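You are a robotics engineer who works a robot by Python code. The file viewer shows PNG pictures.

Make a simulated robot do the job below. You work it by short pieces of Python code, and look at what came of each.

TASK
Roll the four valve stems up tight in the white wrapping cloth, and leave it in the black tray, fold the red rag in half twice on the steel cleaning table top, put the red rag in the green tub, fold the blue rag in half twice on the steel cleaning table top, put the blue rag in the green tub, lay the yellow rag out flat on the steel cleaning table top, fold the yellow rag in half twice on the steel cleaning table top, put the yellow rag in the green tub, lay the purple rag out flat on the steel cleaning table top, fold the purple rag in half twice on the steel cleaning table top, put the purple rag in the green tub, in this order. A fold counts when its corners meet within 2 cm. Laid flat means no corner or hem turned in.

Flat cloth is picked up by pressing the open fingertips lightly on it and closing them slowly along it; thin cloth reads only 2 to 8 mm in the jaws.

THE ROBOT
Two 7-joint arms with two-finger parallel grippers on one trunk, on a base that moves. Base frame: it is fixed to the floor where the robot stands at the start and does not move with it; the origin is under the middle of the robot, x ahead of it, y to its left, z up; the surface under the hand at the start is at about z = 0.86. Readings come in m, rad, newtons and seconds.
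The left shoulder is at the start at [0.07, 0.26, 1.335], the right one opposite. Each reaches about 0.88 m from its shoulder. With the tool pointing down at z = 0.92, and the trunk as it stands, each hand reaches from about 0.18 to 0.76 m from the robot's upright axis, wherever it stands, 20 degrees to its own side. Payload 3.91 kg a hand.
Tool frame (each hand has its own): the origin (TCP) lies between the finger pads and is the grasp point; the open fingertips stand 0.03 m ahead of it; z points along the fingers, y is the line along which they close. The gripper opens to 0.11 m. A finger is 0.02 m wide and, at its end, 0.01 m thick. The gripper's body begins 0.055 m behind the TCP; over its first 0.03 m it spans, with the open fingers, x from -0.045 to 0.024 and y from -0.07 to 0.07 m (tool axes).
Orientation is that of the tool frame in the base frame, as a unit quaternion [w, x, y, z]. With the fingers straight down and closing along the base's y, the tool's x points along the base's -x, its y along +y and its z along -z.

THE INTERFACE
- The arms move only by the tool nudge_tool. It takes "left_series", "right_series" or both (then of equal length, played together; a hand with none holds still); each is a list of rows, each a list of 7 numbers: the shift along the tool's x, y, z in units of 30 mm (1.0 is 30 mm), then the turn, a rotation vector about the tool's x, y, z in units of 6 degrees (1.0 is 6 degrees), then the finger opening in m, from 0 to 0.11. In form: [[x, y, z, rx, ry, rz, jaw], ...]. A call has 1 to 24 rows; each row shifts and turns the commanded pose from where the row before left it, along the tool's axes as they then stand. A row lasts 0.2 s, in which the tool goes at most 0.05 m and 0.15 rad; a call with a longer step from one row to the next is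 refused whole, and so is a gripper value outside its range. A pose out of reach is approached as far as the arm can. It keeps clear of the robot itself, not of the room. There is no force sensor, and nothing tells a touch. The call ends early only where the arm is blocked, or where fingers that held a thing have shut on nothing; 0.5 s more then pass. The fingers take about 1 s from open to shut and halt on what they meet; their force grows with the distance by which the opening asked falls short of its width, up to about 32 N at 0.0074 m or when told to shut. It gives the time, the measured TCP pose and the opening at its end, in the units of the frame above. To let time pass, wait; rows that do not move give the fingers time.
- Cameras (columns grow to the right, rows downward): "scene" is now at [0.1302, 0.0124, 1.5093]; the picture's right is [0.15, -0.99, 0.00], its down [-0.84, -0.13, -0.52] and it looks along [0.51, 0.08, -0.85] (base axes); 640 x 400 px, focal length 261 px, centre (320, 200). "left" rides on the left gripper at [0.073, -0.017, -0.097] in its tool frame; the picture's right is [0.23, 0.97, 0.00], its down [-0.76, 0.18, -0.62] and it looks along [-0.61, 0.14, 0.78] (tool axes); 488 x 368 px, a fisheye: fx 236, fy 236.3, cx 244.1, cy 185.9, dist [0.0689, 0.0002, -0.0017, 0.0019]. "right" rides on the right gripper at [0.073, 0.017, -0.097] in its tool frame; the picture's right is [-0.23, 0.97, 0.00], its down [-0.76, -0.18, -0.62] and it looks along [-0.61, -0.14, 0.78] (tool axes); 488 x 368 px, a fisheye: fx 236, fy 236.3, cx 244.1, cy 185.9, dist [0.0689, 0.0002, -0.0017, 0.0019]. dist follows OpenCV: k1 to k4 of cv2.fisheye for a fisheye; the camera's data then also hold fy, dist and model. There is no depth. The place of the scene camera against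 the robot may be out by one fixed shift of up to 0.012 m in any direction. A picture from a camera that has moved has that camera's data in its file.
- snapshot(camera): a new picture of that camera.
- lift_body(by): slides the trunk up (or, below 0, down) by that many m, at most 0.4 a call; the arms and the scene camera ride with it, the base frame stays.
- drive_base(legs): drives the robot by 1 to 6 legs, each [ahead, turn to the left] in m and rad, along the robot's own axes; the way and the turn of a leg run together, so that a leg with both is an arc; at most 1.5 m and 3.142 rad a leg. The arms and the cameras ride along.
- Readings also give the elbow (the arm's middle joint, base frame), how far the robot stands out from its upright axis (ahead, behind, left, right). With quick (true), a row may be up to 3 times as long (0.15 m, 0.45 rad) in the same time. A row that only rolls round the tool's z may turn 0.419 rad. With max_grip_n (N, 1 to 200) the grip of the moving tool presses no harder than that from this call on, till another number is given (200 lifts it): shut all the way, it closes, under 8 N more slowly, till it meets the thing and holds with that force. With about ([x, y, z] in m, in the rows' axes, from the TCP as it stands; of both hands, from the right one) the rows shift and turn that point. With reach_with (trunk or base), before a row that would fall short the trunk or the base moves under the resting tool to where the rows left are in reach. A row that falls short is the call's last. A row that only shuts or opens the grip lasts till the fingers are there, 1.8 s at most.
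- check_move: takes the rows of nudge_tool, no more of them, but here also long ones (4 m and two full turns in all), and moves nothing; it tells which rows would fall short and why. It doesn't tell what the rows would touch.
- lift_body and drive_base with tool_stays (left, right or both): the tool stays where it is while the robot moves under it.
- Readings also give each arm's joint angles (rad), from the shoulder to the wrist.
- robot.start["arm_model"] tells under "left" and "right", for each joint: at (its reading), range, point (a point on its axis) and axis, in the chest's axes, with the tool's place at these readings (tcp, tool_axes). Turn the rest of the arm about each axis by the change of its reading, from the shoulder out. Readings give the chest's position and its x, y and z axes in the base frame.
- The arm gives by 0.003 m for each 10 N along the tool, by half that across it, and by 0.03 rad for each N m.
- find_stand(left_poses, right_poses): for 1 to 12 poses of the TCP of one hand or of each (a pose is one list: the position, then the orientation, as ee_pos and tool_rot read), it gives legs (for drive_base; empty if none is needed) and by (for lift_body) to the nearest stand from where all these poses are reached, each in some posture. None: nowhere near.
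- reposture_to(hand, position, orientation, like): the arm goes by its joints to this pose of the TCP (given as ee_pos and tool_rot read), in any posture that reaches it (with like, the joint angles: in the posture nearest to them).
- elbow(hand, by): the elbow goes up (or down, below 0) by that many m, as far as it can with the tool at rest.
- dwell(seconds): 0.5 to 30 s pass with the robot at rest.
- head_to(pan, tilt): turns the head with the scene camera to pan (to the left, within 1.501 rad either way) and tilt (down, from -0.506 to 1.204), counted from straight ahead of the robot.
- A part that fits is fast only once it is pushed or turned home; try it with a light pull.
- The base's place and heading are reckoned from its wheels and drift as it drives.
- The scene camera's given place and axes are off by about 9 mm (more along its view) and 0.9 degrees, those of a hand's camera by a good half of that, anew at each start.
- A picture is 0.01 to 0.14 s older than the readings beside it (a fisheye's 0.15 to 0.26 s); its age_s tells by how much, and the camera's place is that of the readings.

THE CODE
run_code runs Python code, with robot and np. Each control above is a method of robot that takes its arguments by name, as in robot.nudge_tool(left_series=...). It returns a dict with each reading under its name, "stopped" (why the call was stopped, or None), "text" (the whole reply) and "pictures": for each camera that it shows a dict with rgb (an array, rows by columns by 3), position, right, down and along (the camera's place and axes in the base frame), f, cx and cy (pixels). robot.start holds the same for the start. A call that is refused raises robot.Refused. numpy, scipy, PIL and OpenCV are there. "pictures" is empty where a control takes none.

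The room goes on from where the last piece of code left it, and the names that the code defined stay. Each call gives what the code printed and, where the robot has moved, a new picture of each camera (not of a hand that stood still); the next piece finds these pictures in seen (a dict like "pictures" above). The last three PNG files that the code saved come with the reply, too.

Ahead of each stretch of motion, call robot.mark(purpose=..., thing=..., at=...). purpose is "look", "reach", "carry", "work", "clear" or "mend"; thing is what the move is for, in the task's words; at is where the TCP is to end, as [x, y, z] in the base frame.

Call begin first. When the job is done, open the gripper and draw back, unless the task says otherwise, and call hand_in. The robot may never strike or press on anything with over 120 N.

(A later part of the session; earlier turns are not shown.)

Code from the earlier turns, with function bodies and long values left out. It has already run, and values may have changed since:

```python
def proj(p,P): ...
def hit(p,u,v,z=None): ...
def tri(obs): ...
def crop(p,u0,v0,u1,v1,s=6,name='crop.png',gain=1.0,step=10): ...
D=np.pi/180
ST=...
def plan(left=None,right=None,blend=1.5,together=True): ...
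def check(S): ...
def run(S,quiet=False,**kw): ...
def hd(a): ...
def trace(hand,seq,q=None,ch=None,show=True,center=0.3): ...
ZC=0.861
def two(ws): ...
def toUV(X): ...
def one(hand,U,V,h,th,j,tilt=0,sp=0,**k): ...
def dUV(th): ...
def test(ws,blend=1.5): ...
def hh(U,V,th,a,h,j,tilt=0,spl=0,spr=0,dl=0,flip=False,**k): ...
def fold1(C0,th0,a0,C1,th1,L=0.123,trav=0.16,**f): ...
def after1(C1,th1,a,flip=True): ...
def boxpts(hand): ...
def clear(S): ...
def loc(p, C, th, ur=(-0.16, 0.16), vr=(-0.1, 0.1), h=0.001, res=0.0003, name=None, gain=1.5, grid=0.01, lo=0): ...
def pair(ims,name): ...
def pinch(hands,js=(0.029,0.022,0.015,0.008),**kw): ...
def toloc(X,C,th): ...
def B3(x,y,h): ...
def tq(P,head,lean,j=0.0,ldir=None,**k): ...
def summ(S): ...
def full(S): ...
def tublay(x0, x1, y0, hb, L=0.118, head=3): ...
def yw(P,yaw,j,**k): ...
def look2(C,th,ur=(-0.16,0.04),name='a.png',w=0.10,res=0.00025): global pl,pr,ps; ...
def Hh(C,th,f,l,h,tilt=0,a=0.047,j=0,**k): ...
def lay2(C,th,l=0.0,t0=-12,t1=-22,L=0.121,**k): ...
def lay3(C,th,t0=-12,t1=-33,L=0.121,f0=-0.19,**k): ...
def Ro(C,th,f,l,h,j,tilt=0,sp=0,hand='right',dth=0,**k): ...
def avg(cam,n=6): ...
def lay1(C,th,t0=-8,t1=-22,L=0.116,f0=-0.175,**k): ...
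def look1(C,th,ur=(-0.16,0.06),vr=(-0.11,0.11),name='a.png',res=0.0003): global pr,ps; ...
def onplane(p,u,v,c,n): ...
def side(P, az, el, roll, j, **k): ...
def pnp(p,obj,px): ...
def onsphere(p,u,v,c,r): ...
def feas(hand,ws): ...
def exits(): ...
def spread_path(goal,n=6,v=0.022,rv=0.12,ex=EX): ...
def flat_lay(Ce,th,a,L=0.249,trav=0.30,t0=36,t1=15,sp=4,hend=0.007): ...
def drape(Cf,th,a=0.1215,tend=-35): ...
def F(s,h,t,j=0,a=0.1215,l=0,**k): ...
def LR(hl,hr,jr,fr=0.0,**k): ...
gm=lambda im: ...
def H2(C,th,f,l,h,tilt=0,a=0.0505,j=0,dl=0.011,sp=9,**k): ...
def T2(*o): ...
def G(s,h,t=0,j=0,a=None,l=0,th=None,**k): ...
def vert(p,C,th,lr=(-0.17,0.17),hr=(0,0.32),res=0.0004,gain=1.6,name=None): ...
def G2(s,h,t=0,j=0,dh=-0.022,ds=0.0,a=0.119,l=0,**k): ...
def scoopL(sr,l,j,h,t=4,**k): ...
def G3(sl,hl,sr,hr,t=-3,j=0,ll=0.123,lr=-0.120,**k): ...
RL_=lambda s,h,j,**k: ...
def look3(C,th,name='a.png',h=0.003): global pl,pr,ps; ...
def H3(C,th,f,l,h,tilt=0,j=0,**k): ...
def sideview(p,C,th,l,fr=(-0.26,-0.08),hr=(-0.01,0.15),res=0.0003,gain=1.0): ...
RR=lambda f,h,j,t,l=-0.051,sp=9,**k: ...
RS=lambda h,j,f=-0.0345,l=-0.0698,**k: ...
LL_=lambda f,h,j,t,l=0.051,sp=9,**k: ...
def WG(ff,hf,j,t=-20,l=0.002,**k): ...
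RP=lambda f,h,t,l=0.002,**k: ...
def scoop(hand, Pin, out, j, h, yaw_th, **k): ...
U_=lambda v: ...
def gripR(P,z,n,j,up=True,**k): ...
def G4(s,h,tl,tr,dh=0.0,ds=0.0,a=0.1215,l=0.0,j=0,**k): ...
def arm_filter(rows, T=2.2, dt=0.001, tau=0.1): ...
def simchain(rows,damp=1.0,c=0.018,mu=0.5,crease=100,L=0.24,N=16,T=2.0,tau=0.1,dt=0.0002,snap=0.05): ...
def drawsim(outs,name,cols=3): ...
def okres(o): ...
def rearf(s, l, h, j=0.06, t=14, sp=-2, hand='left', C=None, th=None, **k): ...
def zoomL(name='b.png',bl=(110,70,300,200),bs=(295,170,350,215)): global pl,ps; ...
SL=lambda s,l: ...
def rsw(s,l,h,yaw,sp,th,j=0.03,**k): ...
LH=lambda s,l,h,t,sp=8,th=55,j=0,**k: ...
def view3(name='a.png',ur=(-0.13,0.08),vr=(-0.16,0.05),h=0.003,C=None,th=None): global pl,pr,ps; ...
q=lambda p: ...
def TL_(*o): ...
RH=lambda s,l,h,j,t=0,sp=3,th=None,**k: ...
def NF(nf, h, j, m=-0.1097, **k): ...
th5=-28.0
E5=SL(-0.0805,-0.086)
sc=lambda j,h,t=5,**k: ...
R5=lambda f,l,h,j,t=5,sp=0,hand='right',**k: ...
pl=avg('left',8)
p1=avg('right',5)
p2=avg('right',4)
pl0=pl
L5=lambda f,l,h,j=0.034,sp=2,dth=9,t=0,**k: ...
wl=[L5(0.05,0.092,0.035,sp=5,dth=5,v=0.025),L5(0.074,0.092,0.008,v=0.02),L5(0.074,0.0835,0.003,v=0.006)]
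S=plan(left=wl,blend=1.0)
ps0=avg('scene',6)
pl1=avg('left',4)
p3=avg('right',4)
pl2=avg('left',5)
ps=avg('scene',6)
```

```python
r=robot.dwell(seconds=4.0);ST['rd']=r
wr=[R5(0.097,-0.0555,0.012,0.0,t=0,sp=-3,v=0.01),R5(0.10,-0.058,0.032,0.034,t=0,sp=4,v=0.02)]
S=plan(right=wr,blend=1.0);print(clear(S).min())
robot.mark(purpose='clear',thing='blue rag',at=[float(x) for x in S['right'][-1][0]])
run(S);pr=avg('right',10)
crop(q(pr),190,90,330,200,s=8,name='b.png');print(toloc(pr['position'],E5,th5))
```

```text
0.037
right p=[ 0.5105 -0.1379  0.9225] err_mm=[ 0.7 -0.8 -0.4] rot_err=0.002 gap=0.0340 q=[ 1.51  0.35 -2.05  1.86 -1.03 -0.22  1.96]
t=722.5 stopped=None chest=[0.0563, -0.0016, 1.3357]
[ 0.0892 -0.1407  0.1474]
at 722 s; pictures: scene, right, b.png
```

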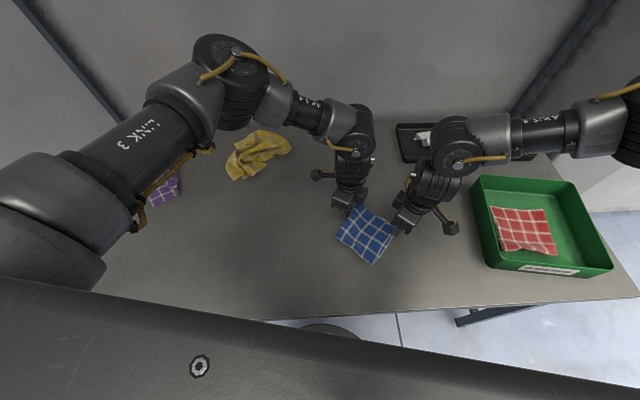

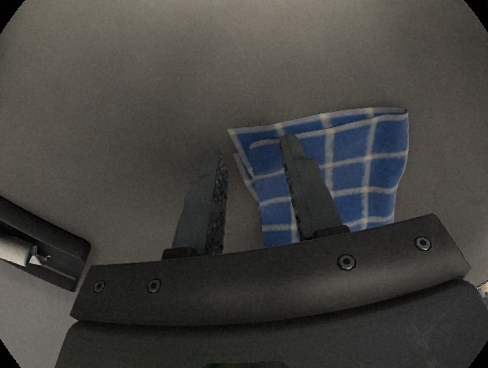

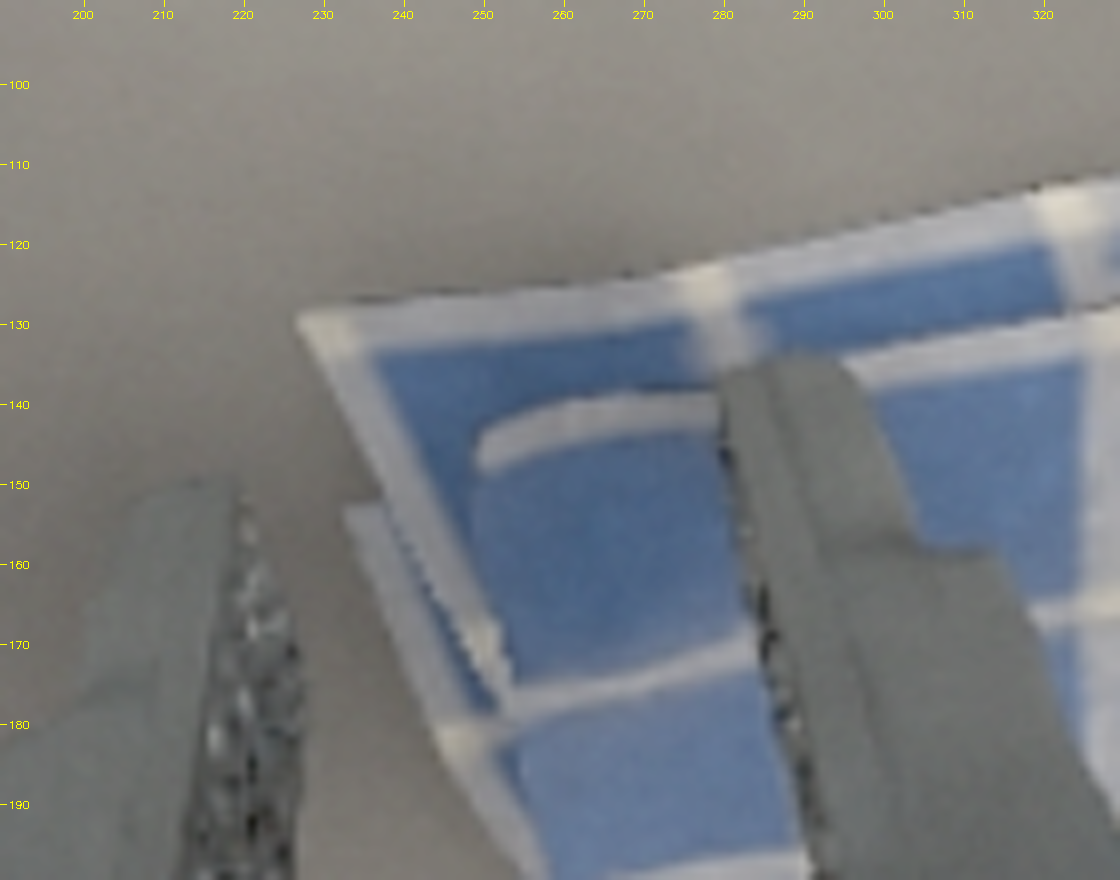

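```python
for nm,uv,hs in(('TL',(226.5,129),(0.003,0.008)),('BL',(249,144),(0.008,0.014)),('TR',(232.5,153),(0.002,0.006)),('TL col1',(249.5,170),(0.005,0.012)),('TR col1',(246.5,182.5),(0.003,))):
    print(nm,[np.round(toloc(hit(pr,*uv,z=ZC+h_),E5,th5)*1000,1) for h_ in hs])
ps=avg('scene',10)
pair([loc(p,E5,th5,ur=(-0.03,0.15),vr=(-0.08,0.06),res=0.00025,gain=1.7,h=0.004) for p in(ps,pr)],'a.png')
```

```text
TL [array([116.7, -65.2,   3. ]), array([115.7, -67.8,   8. ])]
BL [array([103.8, -52.5,   8. ]), array([103.2, -56.3,  14. ])]
TR [array([118.1, -43.9,   2. ]), array([117.3, -46.6,   6. ])]
TL col1 [array([108.9, -27.3,   5. ]), array([107.9, -32.9,  12. ])]
TR col1 [array([114.4, -13.4,   3. ])]
at 722 s; pictures: a.png
```

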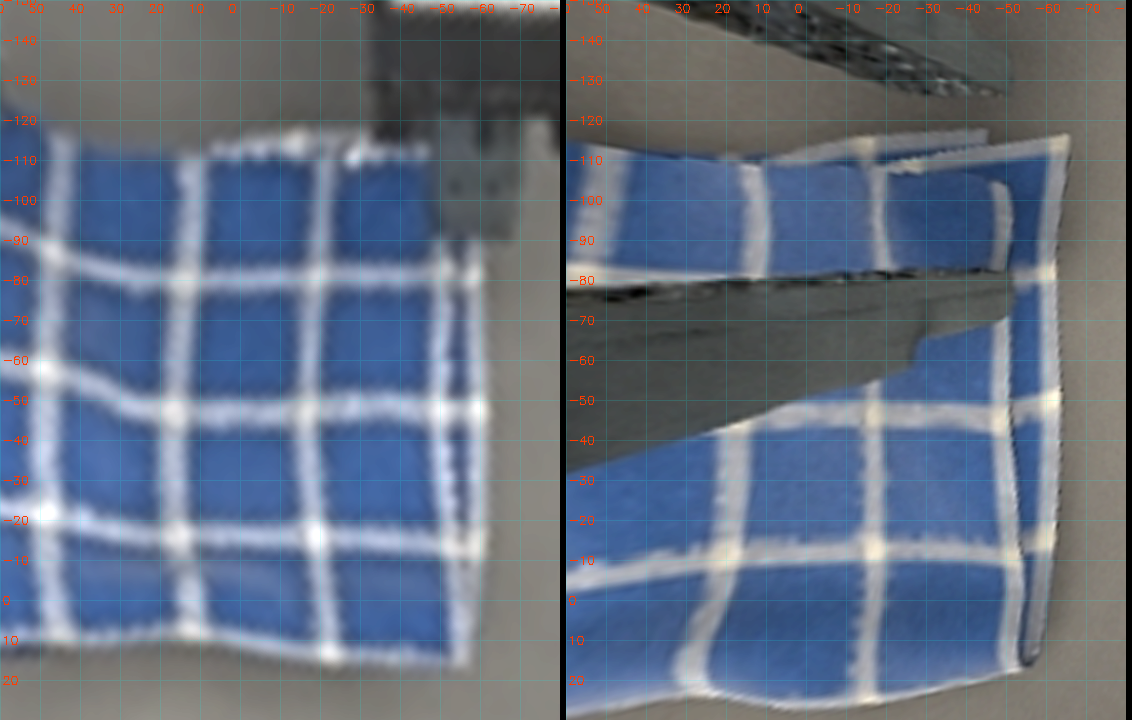

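```python
pl=avg('left',8)
pair([crop(q(pl),80,110,300,230,s=5,name=None,step=20),crop(q(ps),330,200,400,270,s=9,name=None)],'a.png')
print(toloc(pl['position'],E5,th5))
```

```text
[0.046  0.1575 0.1344]
at 722 s; pictures: a.png
```

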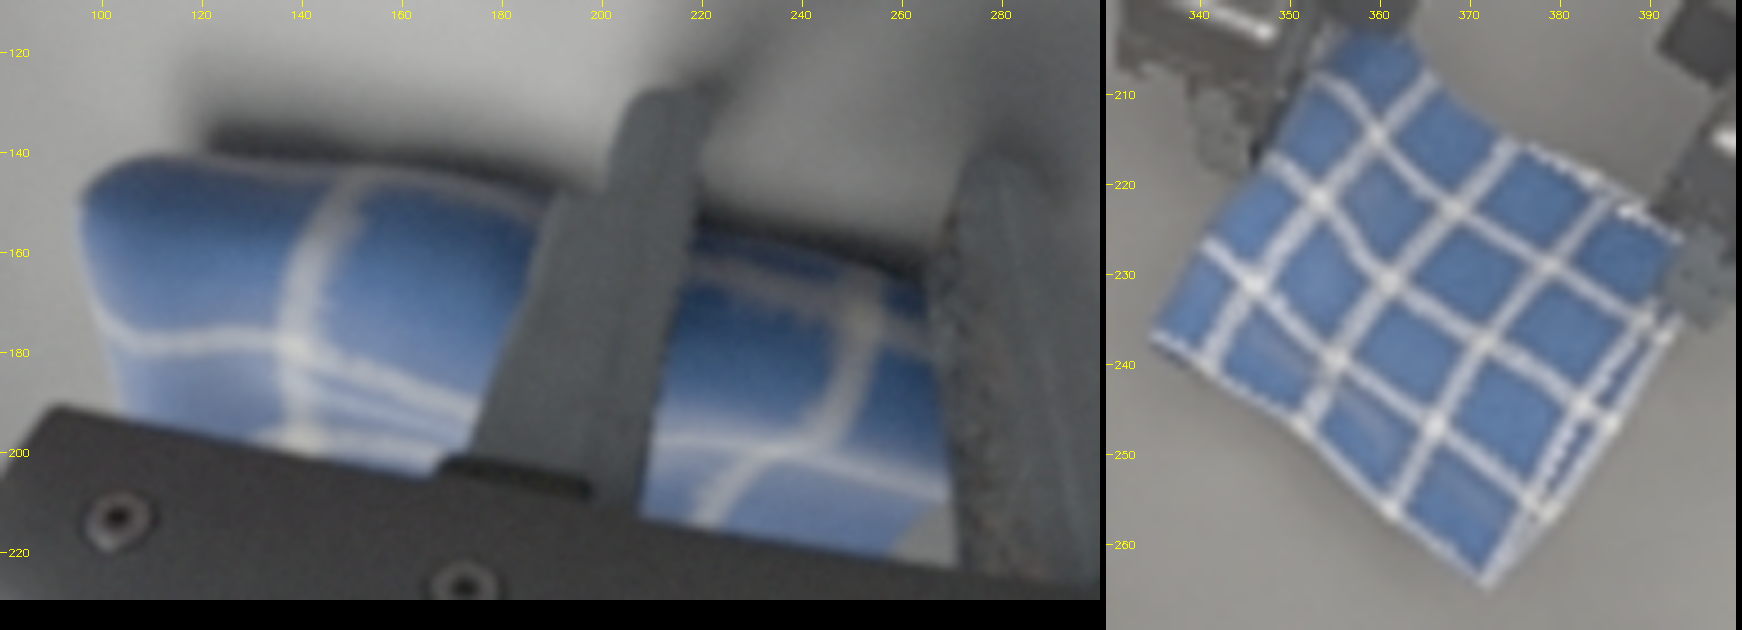

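```python
def T5(*o):
    X,e=tri(list(o));return np.round(toloc(X,E5,th5)*1000,1),[float(x) for x in e]
print('c3 r5',T5((pl,139,178.5),(ps,345.8,230.8)))
print('c3 r4',T5((pl,104,178),(ps,341.5,240)))
print('c3 r7',T5((pl,234,200),(ps,359.7,214.3)))
print('c4 r7',T5((pl,252,172),(ps,353.5,207.8)))
print('c4 r7 h',[np.round(toloc(hit(pl,252,172,z=ZC+h_),E5,th5)*1000,1) for h_ in(0.008,0.014,0.02)])
print('c4 r5 h',[np.round(toloc(hit(pl,149,145,z=ZC+h_),E5,th5)*1000,1) for h_ in(0.004,0.008,0.014)])
```

```text
c3 r5 (array([14.7, 46.2, 20.8]), [0.0001, 0.0001])
c3 r4 (array([-12. ,  39. ,  21.5]), [0.0022, 0.0022])
c3 r7 (array([82. , 45.3, 13.4]), [0.0007, 0.0007])
c4 r7 (array([87. , 71.2, 12.2]), [0.0032, 0.0032])
c4 r7 h [array([85. , 69.8,  8. ]), array([83.1, 74. , 14. ]), array([81.3, 78.1, 20. ])]
c4 r5 h [array([13.8, 62.3,  4. ]), array([14.8, 65.2,  8. ]), array([16.3, 69.6, 14. ])]
at 722 s; pictures: none, as the robot has not moved
```

```python
def corners(p,name=None,box=(205,105,300,195)): return crop(q(p),*box,s=6,name=name)
c0=corners(pr)
wl=[L5(0.078,0.088,0.032,j=0.02,v=0.025),L5(0.092,0.060,0.031,j=0.0,dth=6,v=0.015),L5(0.092,0.059,0.019,j=0.0,dth=6,v=0.008),L5(0.092,0.068,0.012,j=0.0,dth=6,v=0.004)]
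S=plan(left=wl,blend=1.0);print(clear(S).min(),check(S)[:60])
robot.mark(purpose='work',thing='blue rag',at=[float(x) for x in S['left'][-1][0]])
run(S);p1=avg('right',5)
pair([c0,corners(p1)],'a.png')
```

```text
0.031 every row is in reach
left p=[ 0.5628 -0.0203  0.9039] err_mm=[-0.5 -1.   0.9] rot_err=0.004 gap=0.0000 q=[ 1.48 -0.14 -2.12  1.26 -1.    0.09  1.06]
t=724.4 stopped=None chest=[0.0562, -0.0012, 1.3353]
at 724 s; pictures: scene, left, a.png
```

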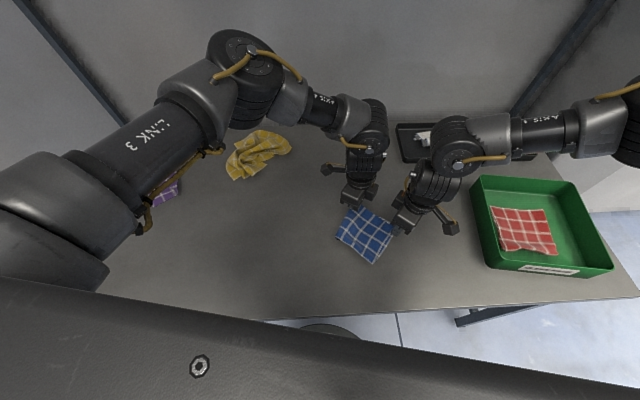

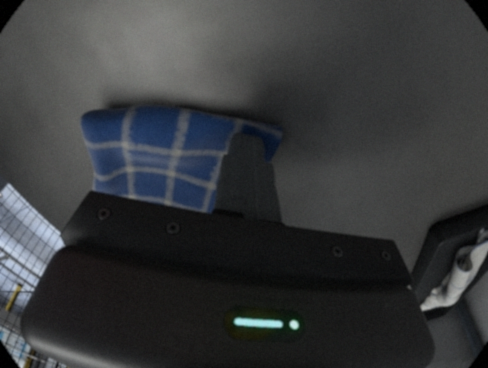

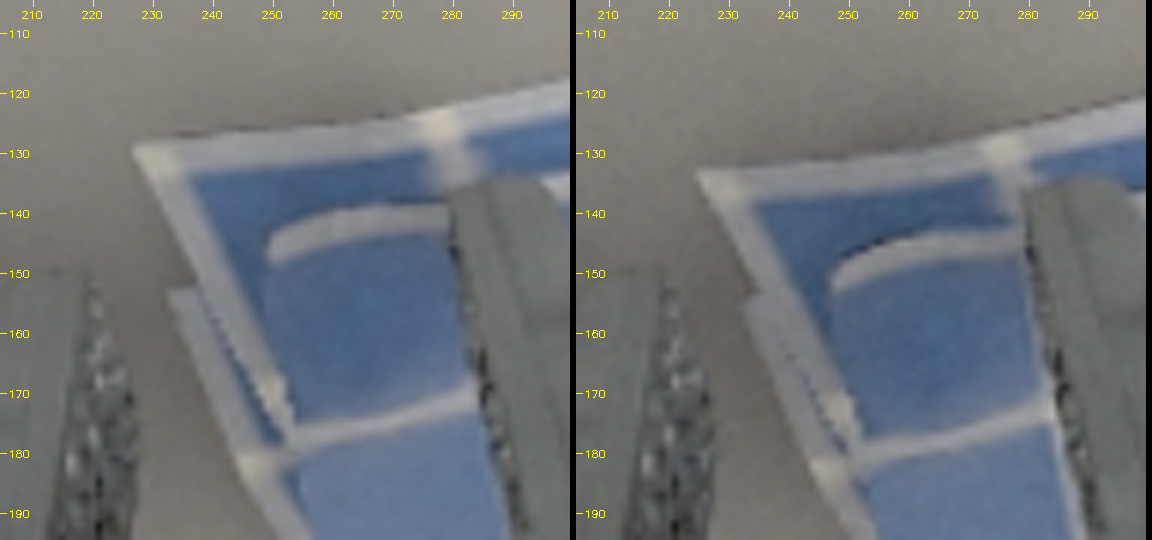

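```python
S=plan(left=[L5(0.092,0.078,0.0085,j=0.0,dth=6,v=0.004)],blend=1.0)
run(S);p2=avg('right',5)
pair([corners(p1),corners(p2)],'a.png')
```

```text
left p=[ 0.5679 -0.0107  0.8995] err_mm=[-0.1 -0.3  0. ] rot_err=0.004 gap=0.0000 q=[ 1.48 -0.13 -2.13  1.25 -0.99  0.09  1.04]
t=725.5 stopped=None chest=[0.0563, -0.0013, 1.3353]
at 726 s; pictures: scene, left, a.png
```

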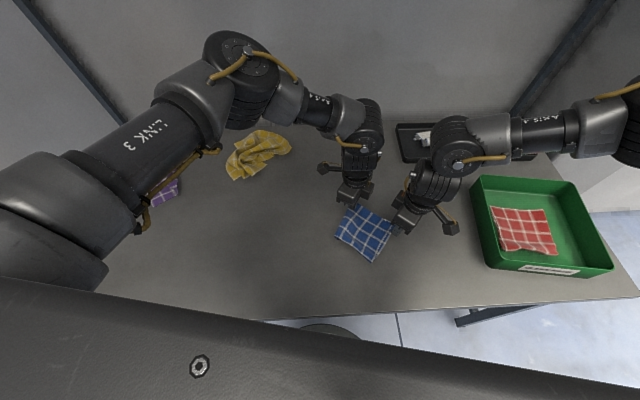

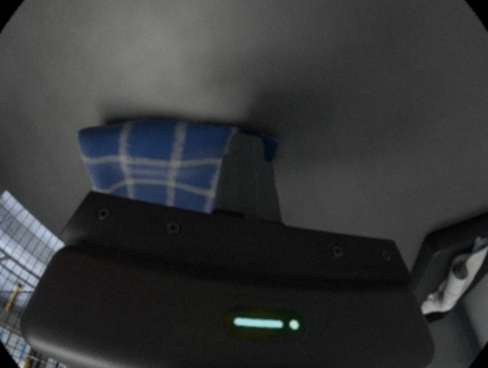

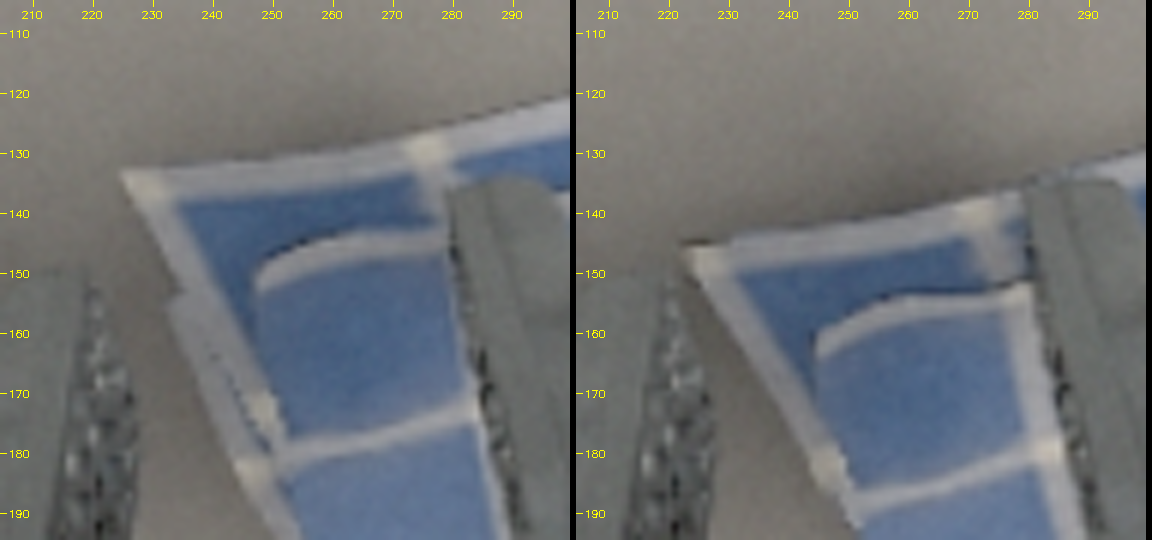

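```python
run(plan(left=[L5(0.092,0.0785,0.0008,j=0.0,dth=6,v=0.004)],blend=1.0));r=robot.dwell(seconds=3.0);ST['rd']=r;p3=avg('right',4)
robot.mark(purpose='reach',thing='blue rag',at=[float(x) for x in R5(-0.002,0.045,0.0,0.034,sp=11,hand='left')['p']])
wl=[L5(0.092,0.0785,0.025,j=0.0,dth=6,v=0.015),L5(0.05,0.066,0.045,j=0.025,dth=4,sp=7,v=0.03),R5(-0.004,0.050,0.040,0.036,sp=11,hand='left',v=0.03)]
S=plan(left=wl);print(clear(S).min());run(S);pr=avg('right',8);ps=avg('scene',6);pl=avg('left',4)
pair([corners(p3),corners(pr)],'a.png')
pair([loc(p,E5,th5,ur=(-0.04,0.15),vr=(-0.08,0.10),res=0.0003,gain=1.7,h=0.004) for p in(ps,pl,pr)],'b.png')
```

```text
left p=[ 0.5681 -0.0106  0.8944] err_mm=[-0.1 -0.6  2.6] rot_err=0.005 gap=0.0000 q=[ 1.47 -0.13 -2.13  1.24 -0.98  0.09  1.03]
t=726.3 stopped=None chest=[0.0556, -0.0014, 1.3354]
0.045
left p=[0.4692 0.0145 0.9305] err_mm=[-0.9 -0.7  0.2] rot_err=0.004 gap=0.0350 q=[ 1.51  0.11 -2.06  1.84 -0.89 -0.2   1.16]
t=731.2 stopped=None chest=[0.0563, -0.0013, 1.3357]
at 731 s; pictures: scene, left, a.png, b.png
```

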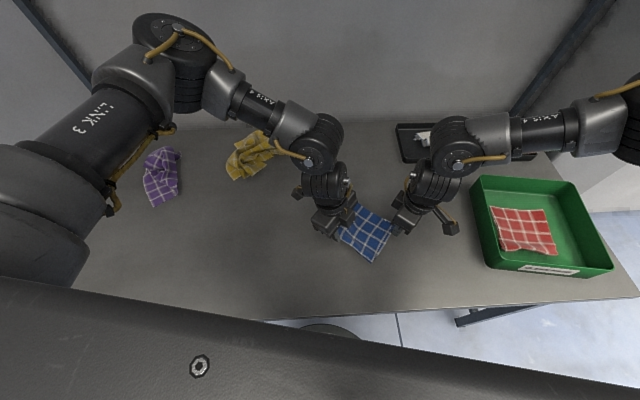

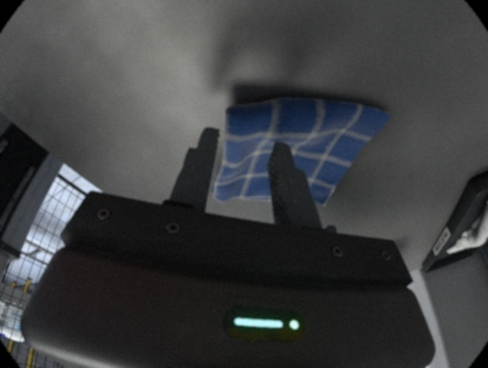

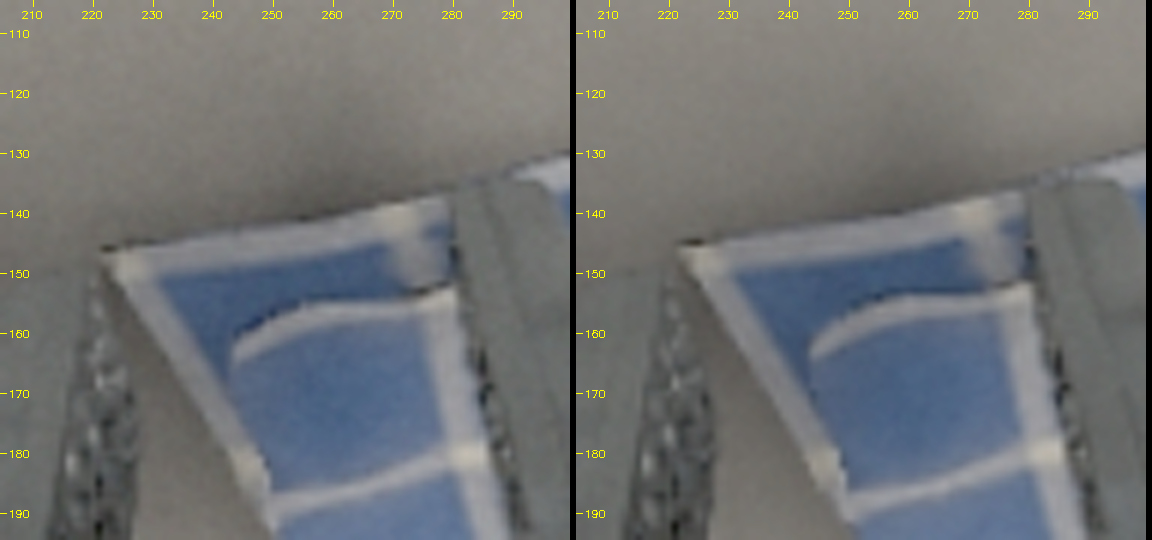

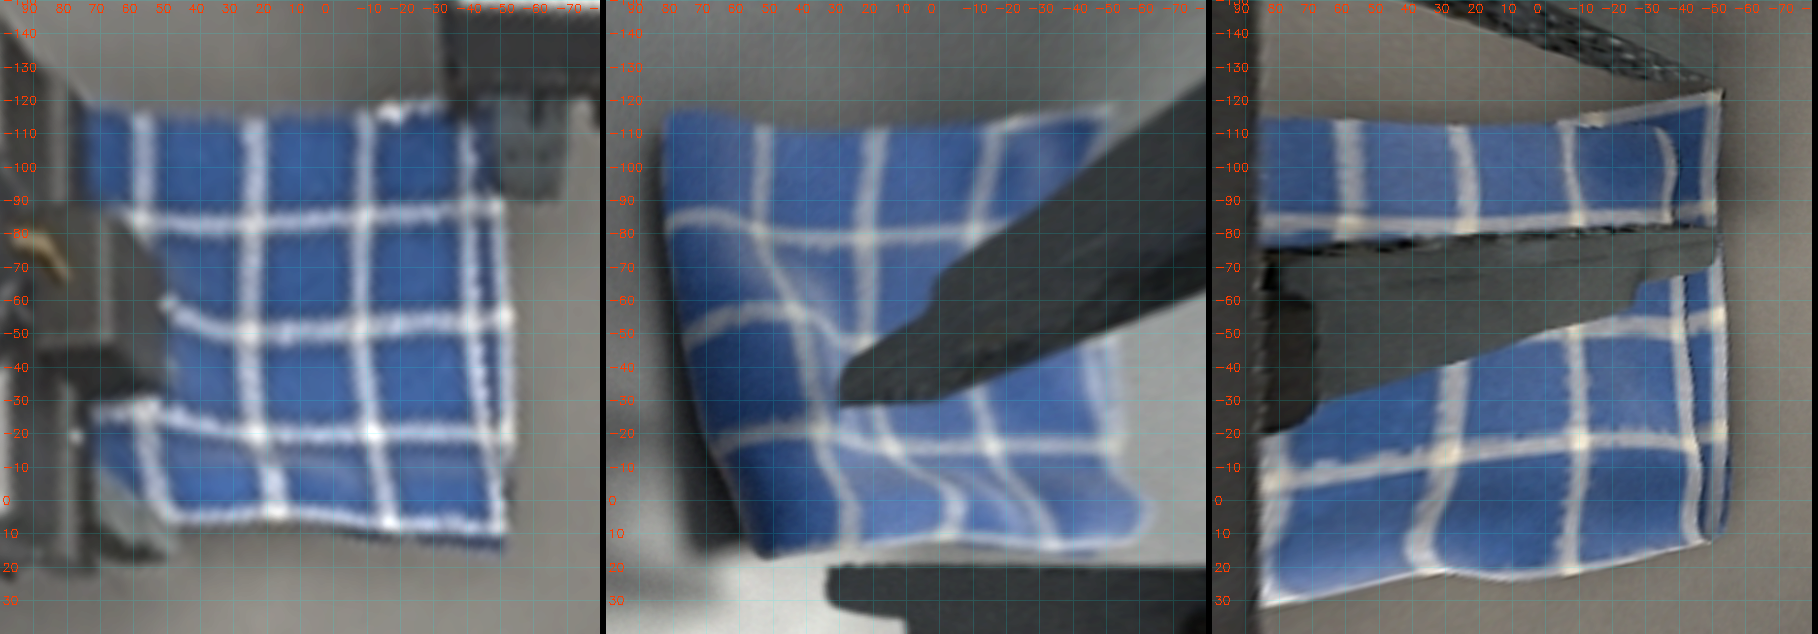

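```python
wr=[R5(0.114,-0.036,0.016,0.034,t=0,sp=2,v=0.018),R5(0.117,-0.036,0.0085,0.034,t=0,sp=1,v=0.008),R5(0.1295,-0.037,0.006,0.034,t=0,sp=1,v=0.005),R5(0.130,-0.037,0.0008,0.034,t=0,sp=1,v=0.004)]
S=plan(right=wr,blend=1.0);print(clear(S).min())
robot.mark(purpose='work',thing='blue rag',at=[float(x) for x in S['right'][-1][0]])
run(S);r=robot.dwell(seconds=3.5);ST['rd']=r
wr=[R5(0.130,-0.037,0.018,0.034,t=0,sp=2,v=0.012),R5(0.095,-0.042,0.036,0.034,t=2,sp=6,v=0.025)]
run(plan(right=wr));pr=avg('right',8)
crop(q(pr),190,90,330,200,s=8,name='b.png');print(toloc(pr['position'],E5,th5))
```

```text
0.02
right p=[ 0.5471 -0.1315  0.8939] err_mm=[ 0.2 -0.3  2.1] rot_err=0.007 gap=0.0340 q=[ 1.47  0.26 -2.09  1.61 -1.01 -0.12  1.84]
t=733.0 stopped=None chest=[0.0555, -0.0009, 1.3359]
right p=[ 0.5118 -0.1217  0.9265] err_mm=[ 0.3 -0.7 -0.3] rot_err=0.003 gap=0.0340 q=[ 1.52  0.31 -2.06  1.88 -1.01 -0.28  2.01]
t=737.8 stopped=None chest=[0.0563, -0.0012, 1.3349]
[ 0.0793 -0.1286  0.1481]
at 738 s; pictures: scene, right, b.png
```

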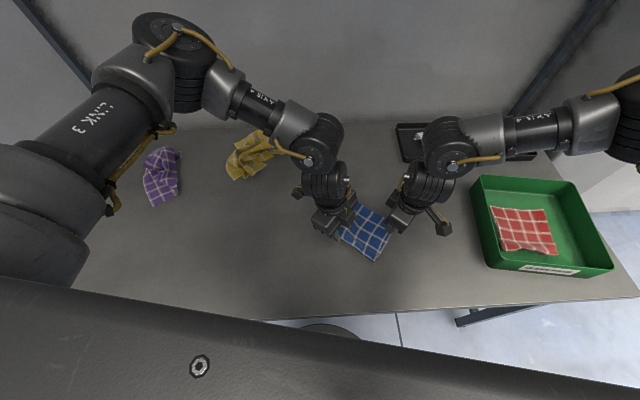

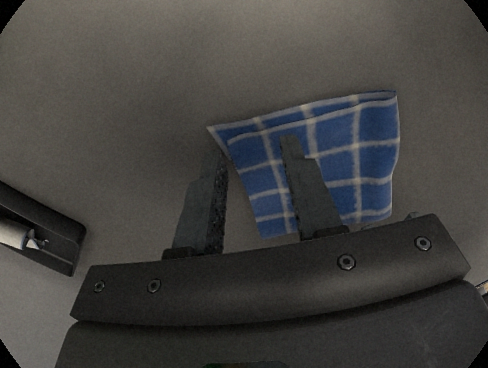

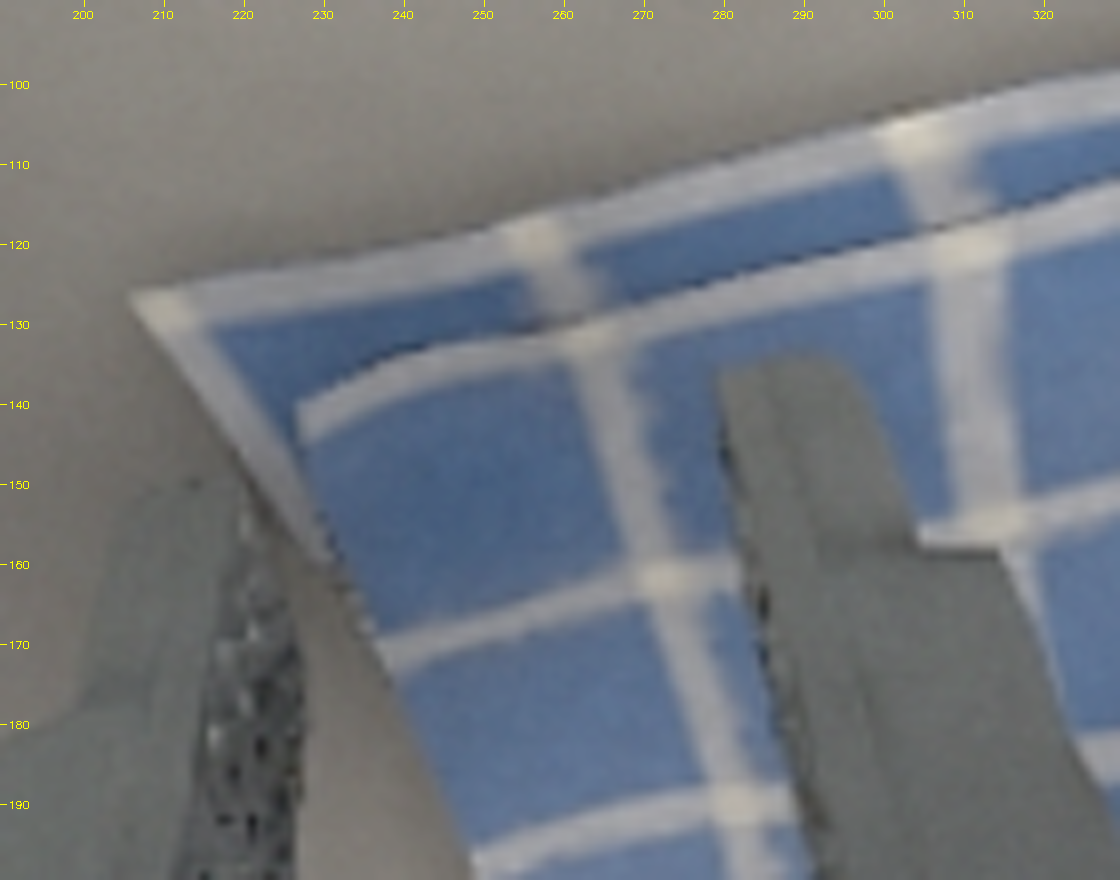

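```python
for nm,uv,hs in(('TL',(205.5,126),(0.004,0.009)),('BL',(226.5,140.5),(0.008,0.012,0.016)),('BL row7',(263,132),(0.006,))):
    print(nm,[np.round(toloc(hit(pr,*uv,z=ZC+h_),E5,th5)*1000,1) for h_ in hs])
pl=avg('left',10);ps=avg('scene',10)
pair([crop(q(pl),300,170,350,215,s=14,name=None,step=5),crop(q(ps),375,215,405,245,s=20,name=None,step=5)],'a.png')
print(proj(pl,hit(pr,205.5,126,z=ZC+0.005)),proj(pl,hit(pr,226.5,140.5,z=ZC+0.012)))
```

```text
TL [array([127., -52.,   4.]), array([125.4, -54.7,   9. ])]
BL [array([115. , -39.1,   8. ]), array([114. , -41.6,  12. ]), array([113. , -44.2,  16. ])]
BL row7 [array([ 88.5, -39. ,   6. ])]
[329.5811 207.6824] [326.301 206.494]
at 738 s; pictures: a.png
```

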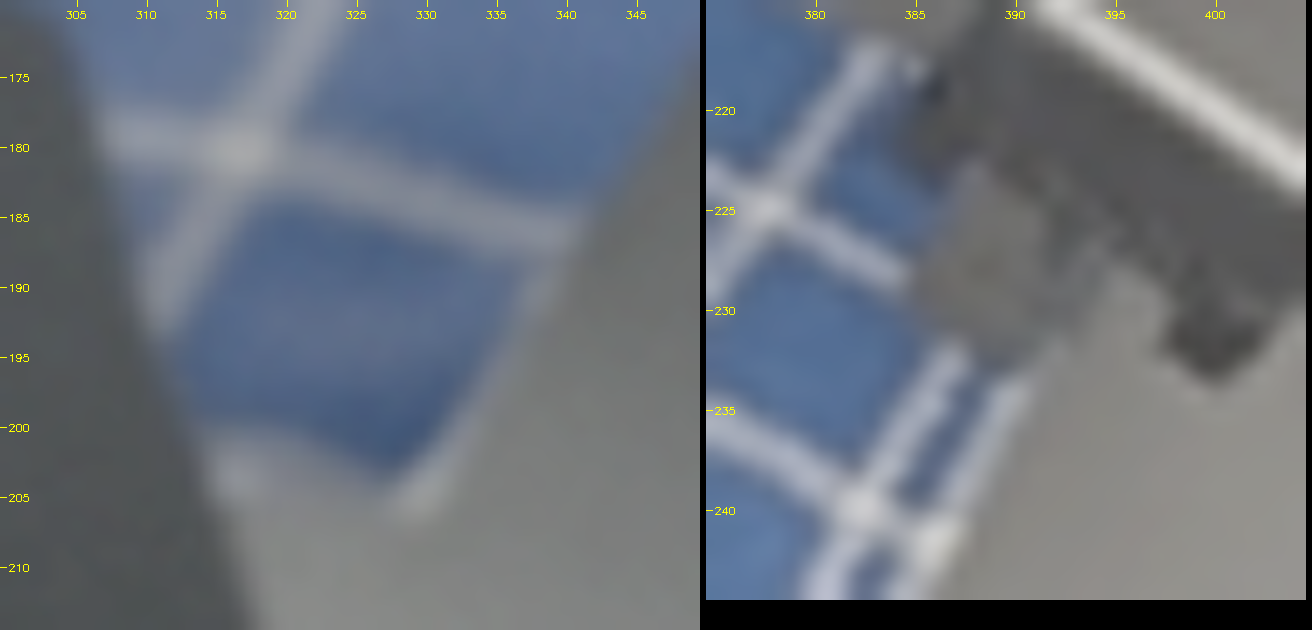

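```python
wr=[R5(0.04,-0.042,0.038,0.035,t=4,sp=10,v=0.03),R5(-0.004,-0.038,0.03,0.036,t=5,sp=13,v=0.025)]
wl=[R5(-0.003,0.049,0.038,0.036,sp=12,hand='left'),R5(-0.002,0.047,0.034,0.036,sp=13,hand='left')]
S=plan(left=wl,right=wr);print(clear(S),check(S)[:60])
assert clear(S).min()>0.014
robot.mark(purpose='reach',thing='blue rag',at=[float(x) for x in R5(-0.004,-0.038,0.0,0.036,t=5,sp=13)['p']])
run(S);view3(ur=(-0.04,0.15),vr=(-0.08,0.10),h=0.004,C=E5,th=th5)
```

```text
[0.032 0.034 0.035 0.036 0.036 0.036] every row is in reach
left p=[0.471  0.0116 0.9239] err_mm=[ 0.  -0.9 -0.2] rot_err=0.004 gap=0.0350 q=[ 1.49  0.12 -2.06  1.82 -0.86 -0.18  1.12]
right p=[ 0.4233 -0.0745  0.9195] err_mm=[ 0.3 -1.  -0.6] rot_err=0.004 gap=0.0371 q=[ 1.44  0.18 -2.09  2.14 -1.06 -0.62  2.35]
t=739.6 stopped=None chest=[0.0565, -0.0014, 1.3361]
at 740 s; pictures: scene, right, left, a.png
```

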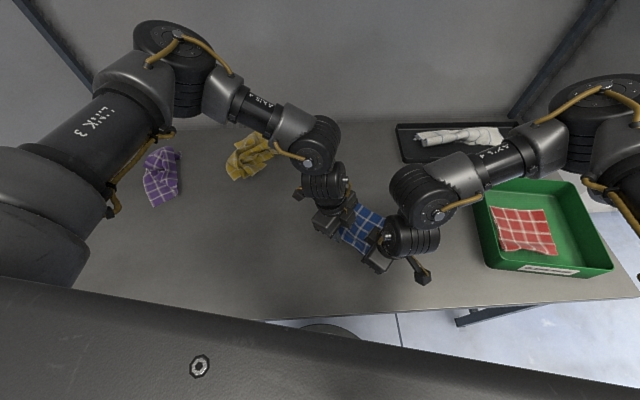

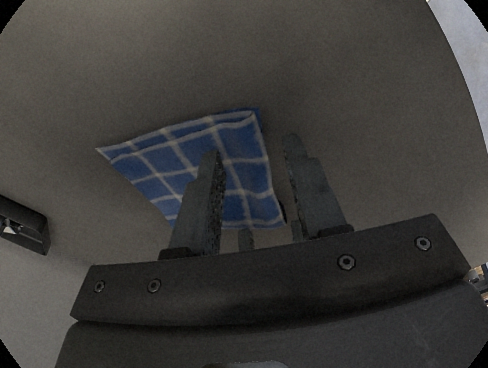

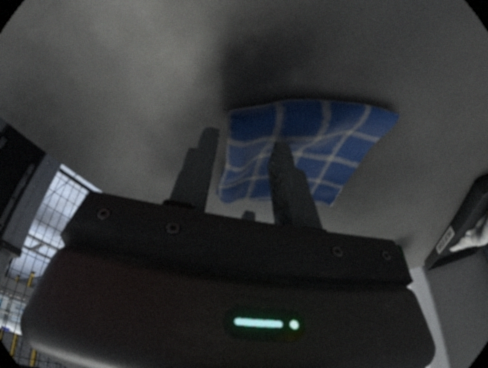

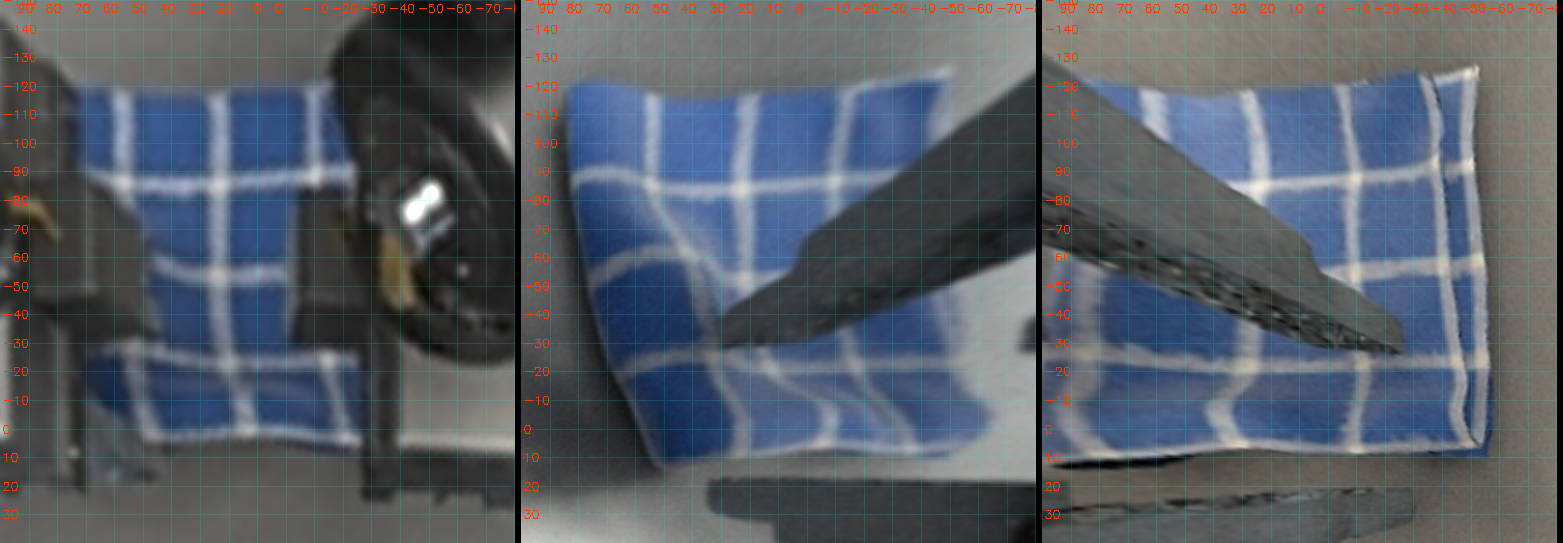

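```python
def B2(j,h,ll=0.050,lr=-0.039,fin=0.013,jc=None,t=5,**k):
    jj=j if jc is None else jc
    return (R5(fin-j/2,ll,h+0.0006,jj,t=t,sp=10,hand='left',**k),R5(fin-j/2,lr,h+0.001,jj,t=t,sp=10,**k))
ws=[B2(0.035,0.024,ll=0.046,v=0.012),B2(0.035,0.006,v=0.01),B2(0.035,0.0014,v=0.005)]
S=plan(**two(ws),blend=1.0)
ex=[B2(0.030,0.0012),B2(0.025,0.0008),B2(0.020,0.0005),B2(0.015,0.0004),B2(0.010,0.0005),B2(0.005,0.0008,jc=0.0),B2(0.005,0.0011,jc=0.0),B2(0.005,0.0013,jc=0.0)]
for i,h in enumerate(('left','right')): S[h]+=[(w[i]['p'],w[i]['R'],w[i]['j']) for w in ex]
print(clear(S).min(),check(S)[:60]);assert clear(S).min()>0.014
run(S)
robot.mark(purpose='carry',thing='blue rag',at=[float(x) for x in B3(0.54,-0.52,0.05)])
ws=[B2(0.005,0.014,jc=0,v=0.01),B2(0.005,0.06,jc=0,fin=0.026,t=9,v=0.02)]
run(plan(**two(ws)));pr=avg('right',5);pl=avg('left',4)
pair([crop(q(pr),90,50,340,230,s=3.5,name=None,step=20),crop(q(pl),160,50,410,230,s=3.5,name=None,step=20)],'b.png')
```

```text
0.027 every row is in reach
left p=[0.4813 0.0064 0.8943] err_mm=[-1.4 -1.5  2. ] rot_err=0.006 gap=0.0041 q=[ 1.44  0.08 -2.08  1.7  -0.87 -0.2   1.07]
right p=[ 0.4354 -0.0794  0.8949] err_mm=[-0.6  0.4  2.2] rot_err=0.008 gap=0.0071 q=[ 1.4   0.18 -2.1   2.04 -1.04 -0.58  2.25]
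t=742.6 stopped=None chest=[0.0549, -0.001, 1.3361]
left p=[0.4918 0.0023 0.9509] err_mm=[-0.5 -0.5  0.1] rot_err=0.003 gap=0.0037 q=[ 1.56  0.1  -2.04  1.83 -0.9  -0.21  1.16]
right p=[ 0.4464 -0.0849  0.9509] err_mm=[ 0.7  0.1 -0.3] rot_err=0.005 gap=0.0037 q=[ 1.54  0.15 -2.08  2.16 -1.16 -0.54  2.44]
t=744.2 stopped=None chest=[0.0562, -0.001, 1.3347]
at 744 s; pictures: scene, right, left, b.png
```

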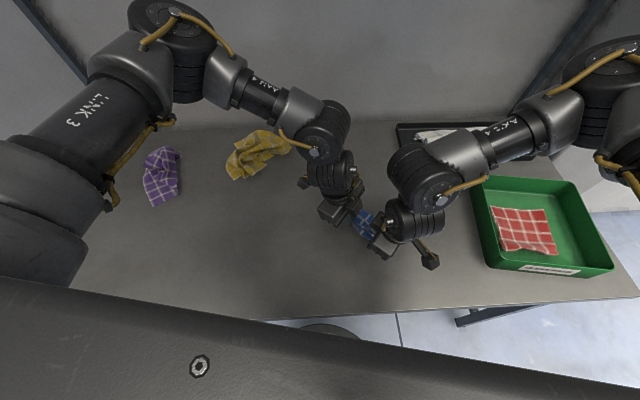

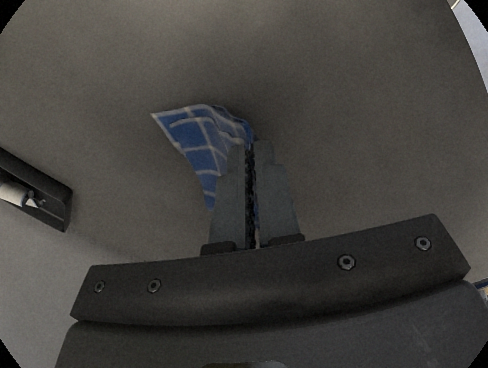

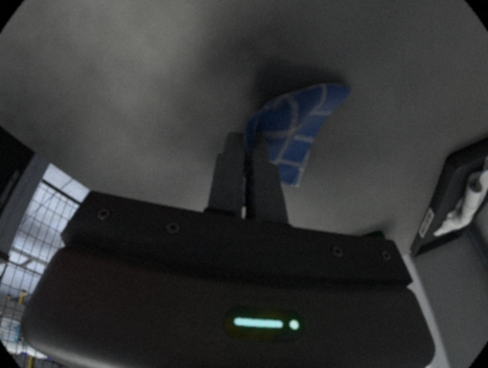

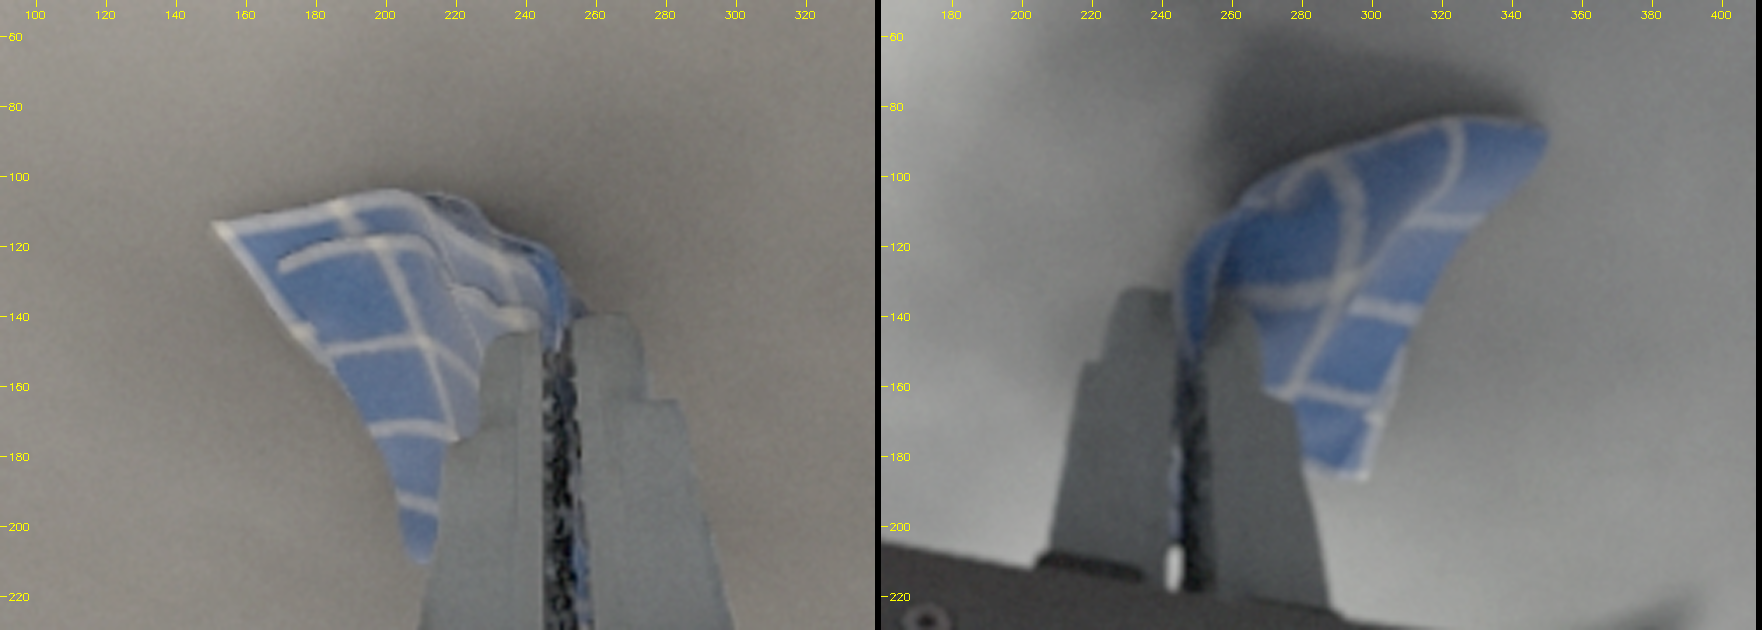

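```python
def TB(x,y,h,t,th=2,j=0,a=0.0445,**k):
    U_,V_=toUV(B3(x,y,0))[:2];return hh(U_,V_,th,a,h,j,tilt=t,spl=10,spr=10,**k)
def tubpath(y=-0.488,th=2,x0=0.668,x1=0.535,hb=0.012,t0=30,t1=12):
    Y=lambda x:y+(x-0.6)*np.tan(th*D)
    return [TB(x0,Y(x0),0.20,t0,th),TB(x0+0.002,Y(x0),hb+0.118,t0,th,v=0.025),TB(x0-0.03,Y(x0-0.03),hb+0.098,t0-3,th,v=0.018),TB(x1+0.025,Y(x1+0.025),hb+0.028,t1+3,th,v=0.022),TB(x1,Y(x1),hb+0.009,t1,th,v=0.012)]
b0=np.array([0.0565,-0.0066])
for head,adv in((-30,0.0),(-30,0.05),(-30,0.08),(-38,0.05),(-38,0.08),(-45,0.08),(-45,0.12)):
    for th in(2,-10):
        c=np.array([*(b0+adv*hd(head)[:2]),1.3355]);P=tubpath(th=th);o=[]
        for i,h in enumerate(('left','right')):
            t_=trace(h,[(w[i]['p'],w[i]['R'],0) for w in [P[0]]*3+P],ch=(c,head),show=False)[3:]
            o.append('%s err %.3f q2min %.2f q4min %.2f q5 %.2f q7 %.2f'%(h,t_[:,-1].max(),t_[:,1].min(),t_[:,3].min(),t_[:,4].min(),np.abs(t_[:,6]).max()))
        print(head,adv,th,o)
```

```text
-30 0.0 2 ['left err 0.040 q2min -0.38 q4min 0.46 q5 -0.73 q7 0.46', 'right err 0.000 q2min 0.11 q4min 0.48 q5 -0.94 q7 0.21']
-30 0.0 -10 ['left err 0.006 q2min -0.38 q4min 0.39 q5 -0.63 q7 0.25', 'right err 0.000 q2min 0.21 q4min 0.62 q5 -1.00 q7 0.22']
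-30 0.05 2 ['left err 0.002 q2min -0.38 q4min 0.72 q5 -1.10 q7 0.72', 'right err 0.000 q2min 0.34 q4min 0.92 q5 -0.99 q7 0.12']
-30 0.05 -10 ['left err 0.000 q2min -0.33 q4min 0.59 q5 -1.22 q7 0.96', 'right err 0.000 q2min 0.40 q4min 1.06 q5 -0.99 q7 0.37']
-30 0.08 2 ['left err 0.000 q2min -0.37 q4min 0.69 q5 -1.35 q7 1.67', 'right err 0.000 q2min 0.43 q4min 1.14 q5 -0.99 q7 0.21']
-30 0.08 -10 ['left err 0.000 q2min -0.29 q4min 0.77 q5 -1.27 q7 1.39', 'right err 0.000 q2min 0.48 q4min 1.25 q5 -0.98 q7 0.44']
-38 0.05 2 ['left err 0.000 q2min -0.20 q4min 0.84 q5 -1.31 q7 1.80', 'right err 0.000 q2min 0.01 q4min 0.58 q5 -0.98 q7 0.11']
-38 0.05 -10 ['left err 0.000 q2min -0.10 q4min 0.91 q5 -1.24 q7 1.51', 'right err 0.000 q2min 0.11 q4min 0.74 q5 -1.01 q7 0.27']
-38 0.08 2 ['left err 0.000 q2min -0.17 q4min 1.05 q5 -1.30 q7 2.00', 'right err 0.000 q2min 0.14 q4min 0.85 q5 -1.00 q7 0.13']
-38 0.08 -10 ['left err 0.000 q2min -0.08 q4min 1.12 q5 -1.23 q7 1.71', 'right err 0.000 q2min 0.21 q4min 1.00 q5 -1.00 q7 0.37']
-45 0.08 2 ['left err 0.000 q2min 0.01 q4min 1.29 q5 -1.27 q7 2.17', 'right err 0.000 q2min -0.17 q4min 0.54 q5 -0.97 q7 0.19']
-45 0.08 -10 ['left err 0.000 q2min 0.10 q4min 1.35 q5 -1.21 q7 1.88', 'right err 0.000 q2min -0.07 q4min 0.68 q5 -1.02 q7 0.27']
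-45 0.12 2 ['left err 0.000 q2min 0.01 q4min 1.48 q5 -1.27 q7 2.36', 'right err 0.000 q2min -0.01 q4min 0.87 q5 -1.01 q7 0.17']
-45 0.12 -10 ['left err 0.000 q2min 0.10 q4min 1.55 q5 -1.21 q7 2.07', 'right err 0.000 q2min 0.06 q4min 1.01 q5 -1.01 q7 0.41']
at 744 s; pictures: none, as the robot has not moved
```

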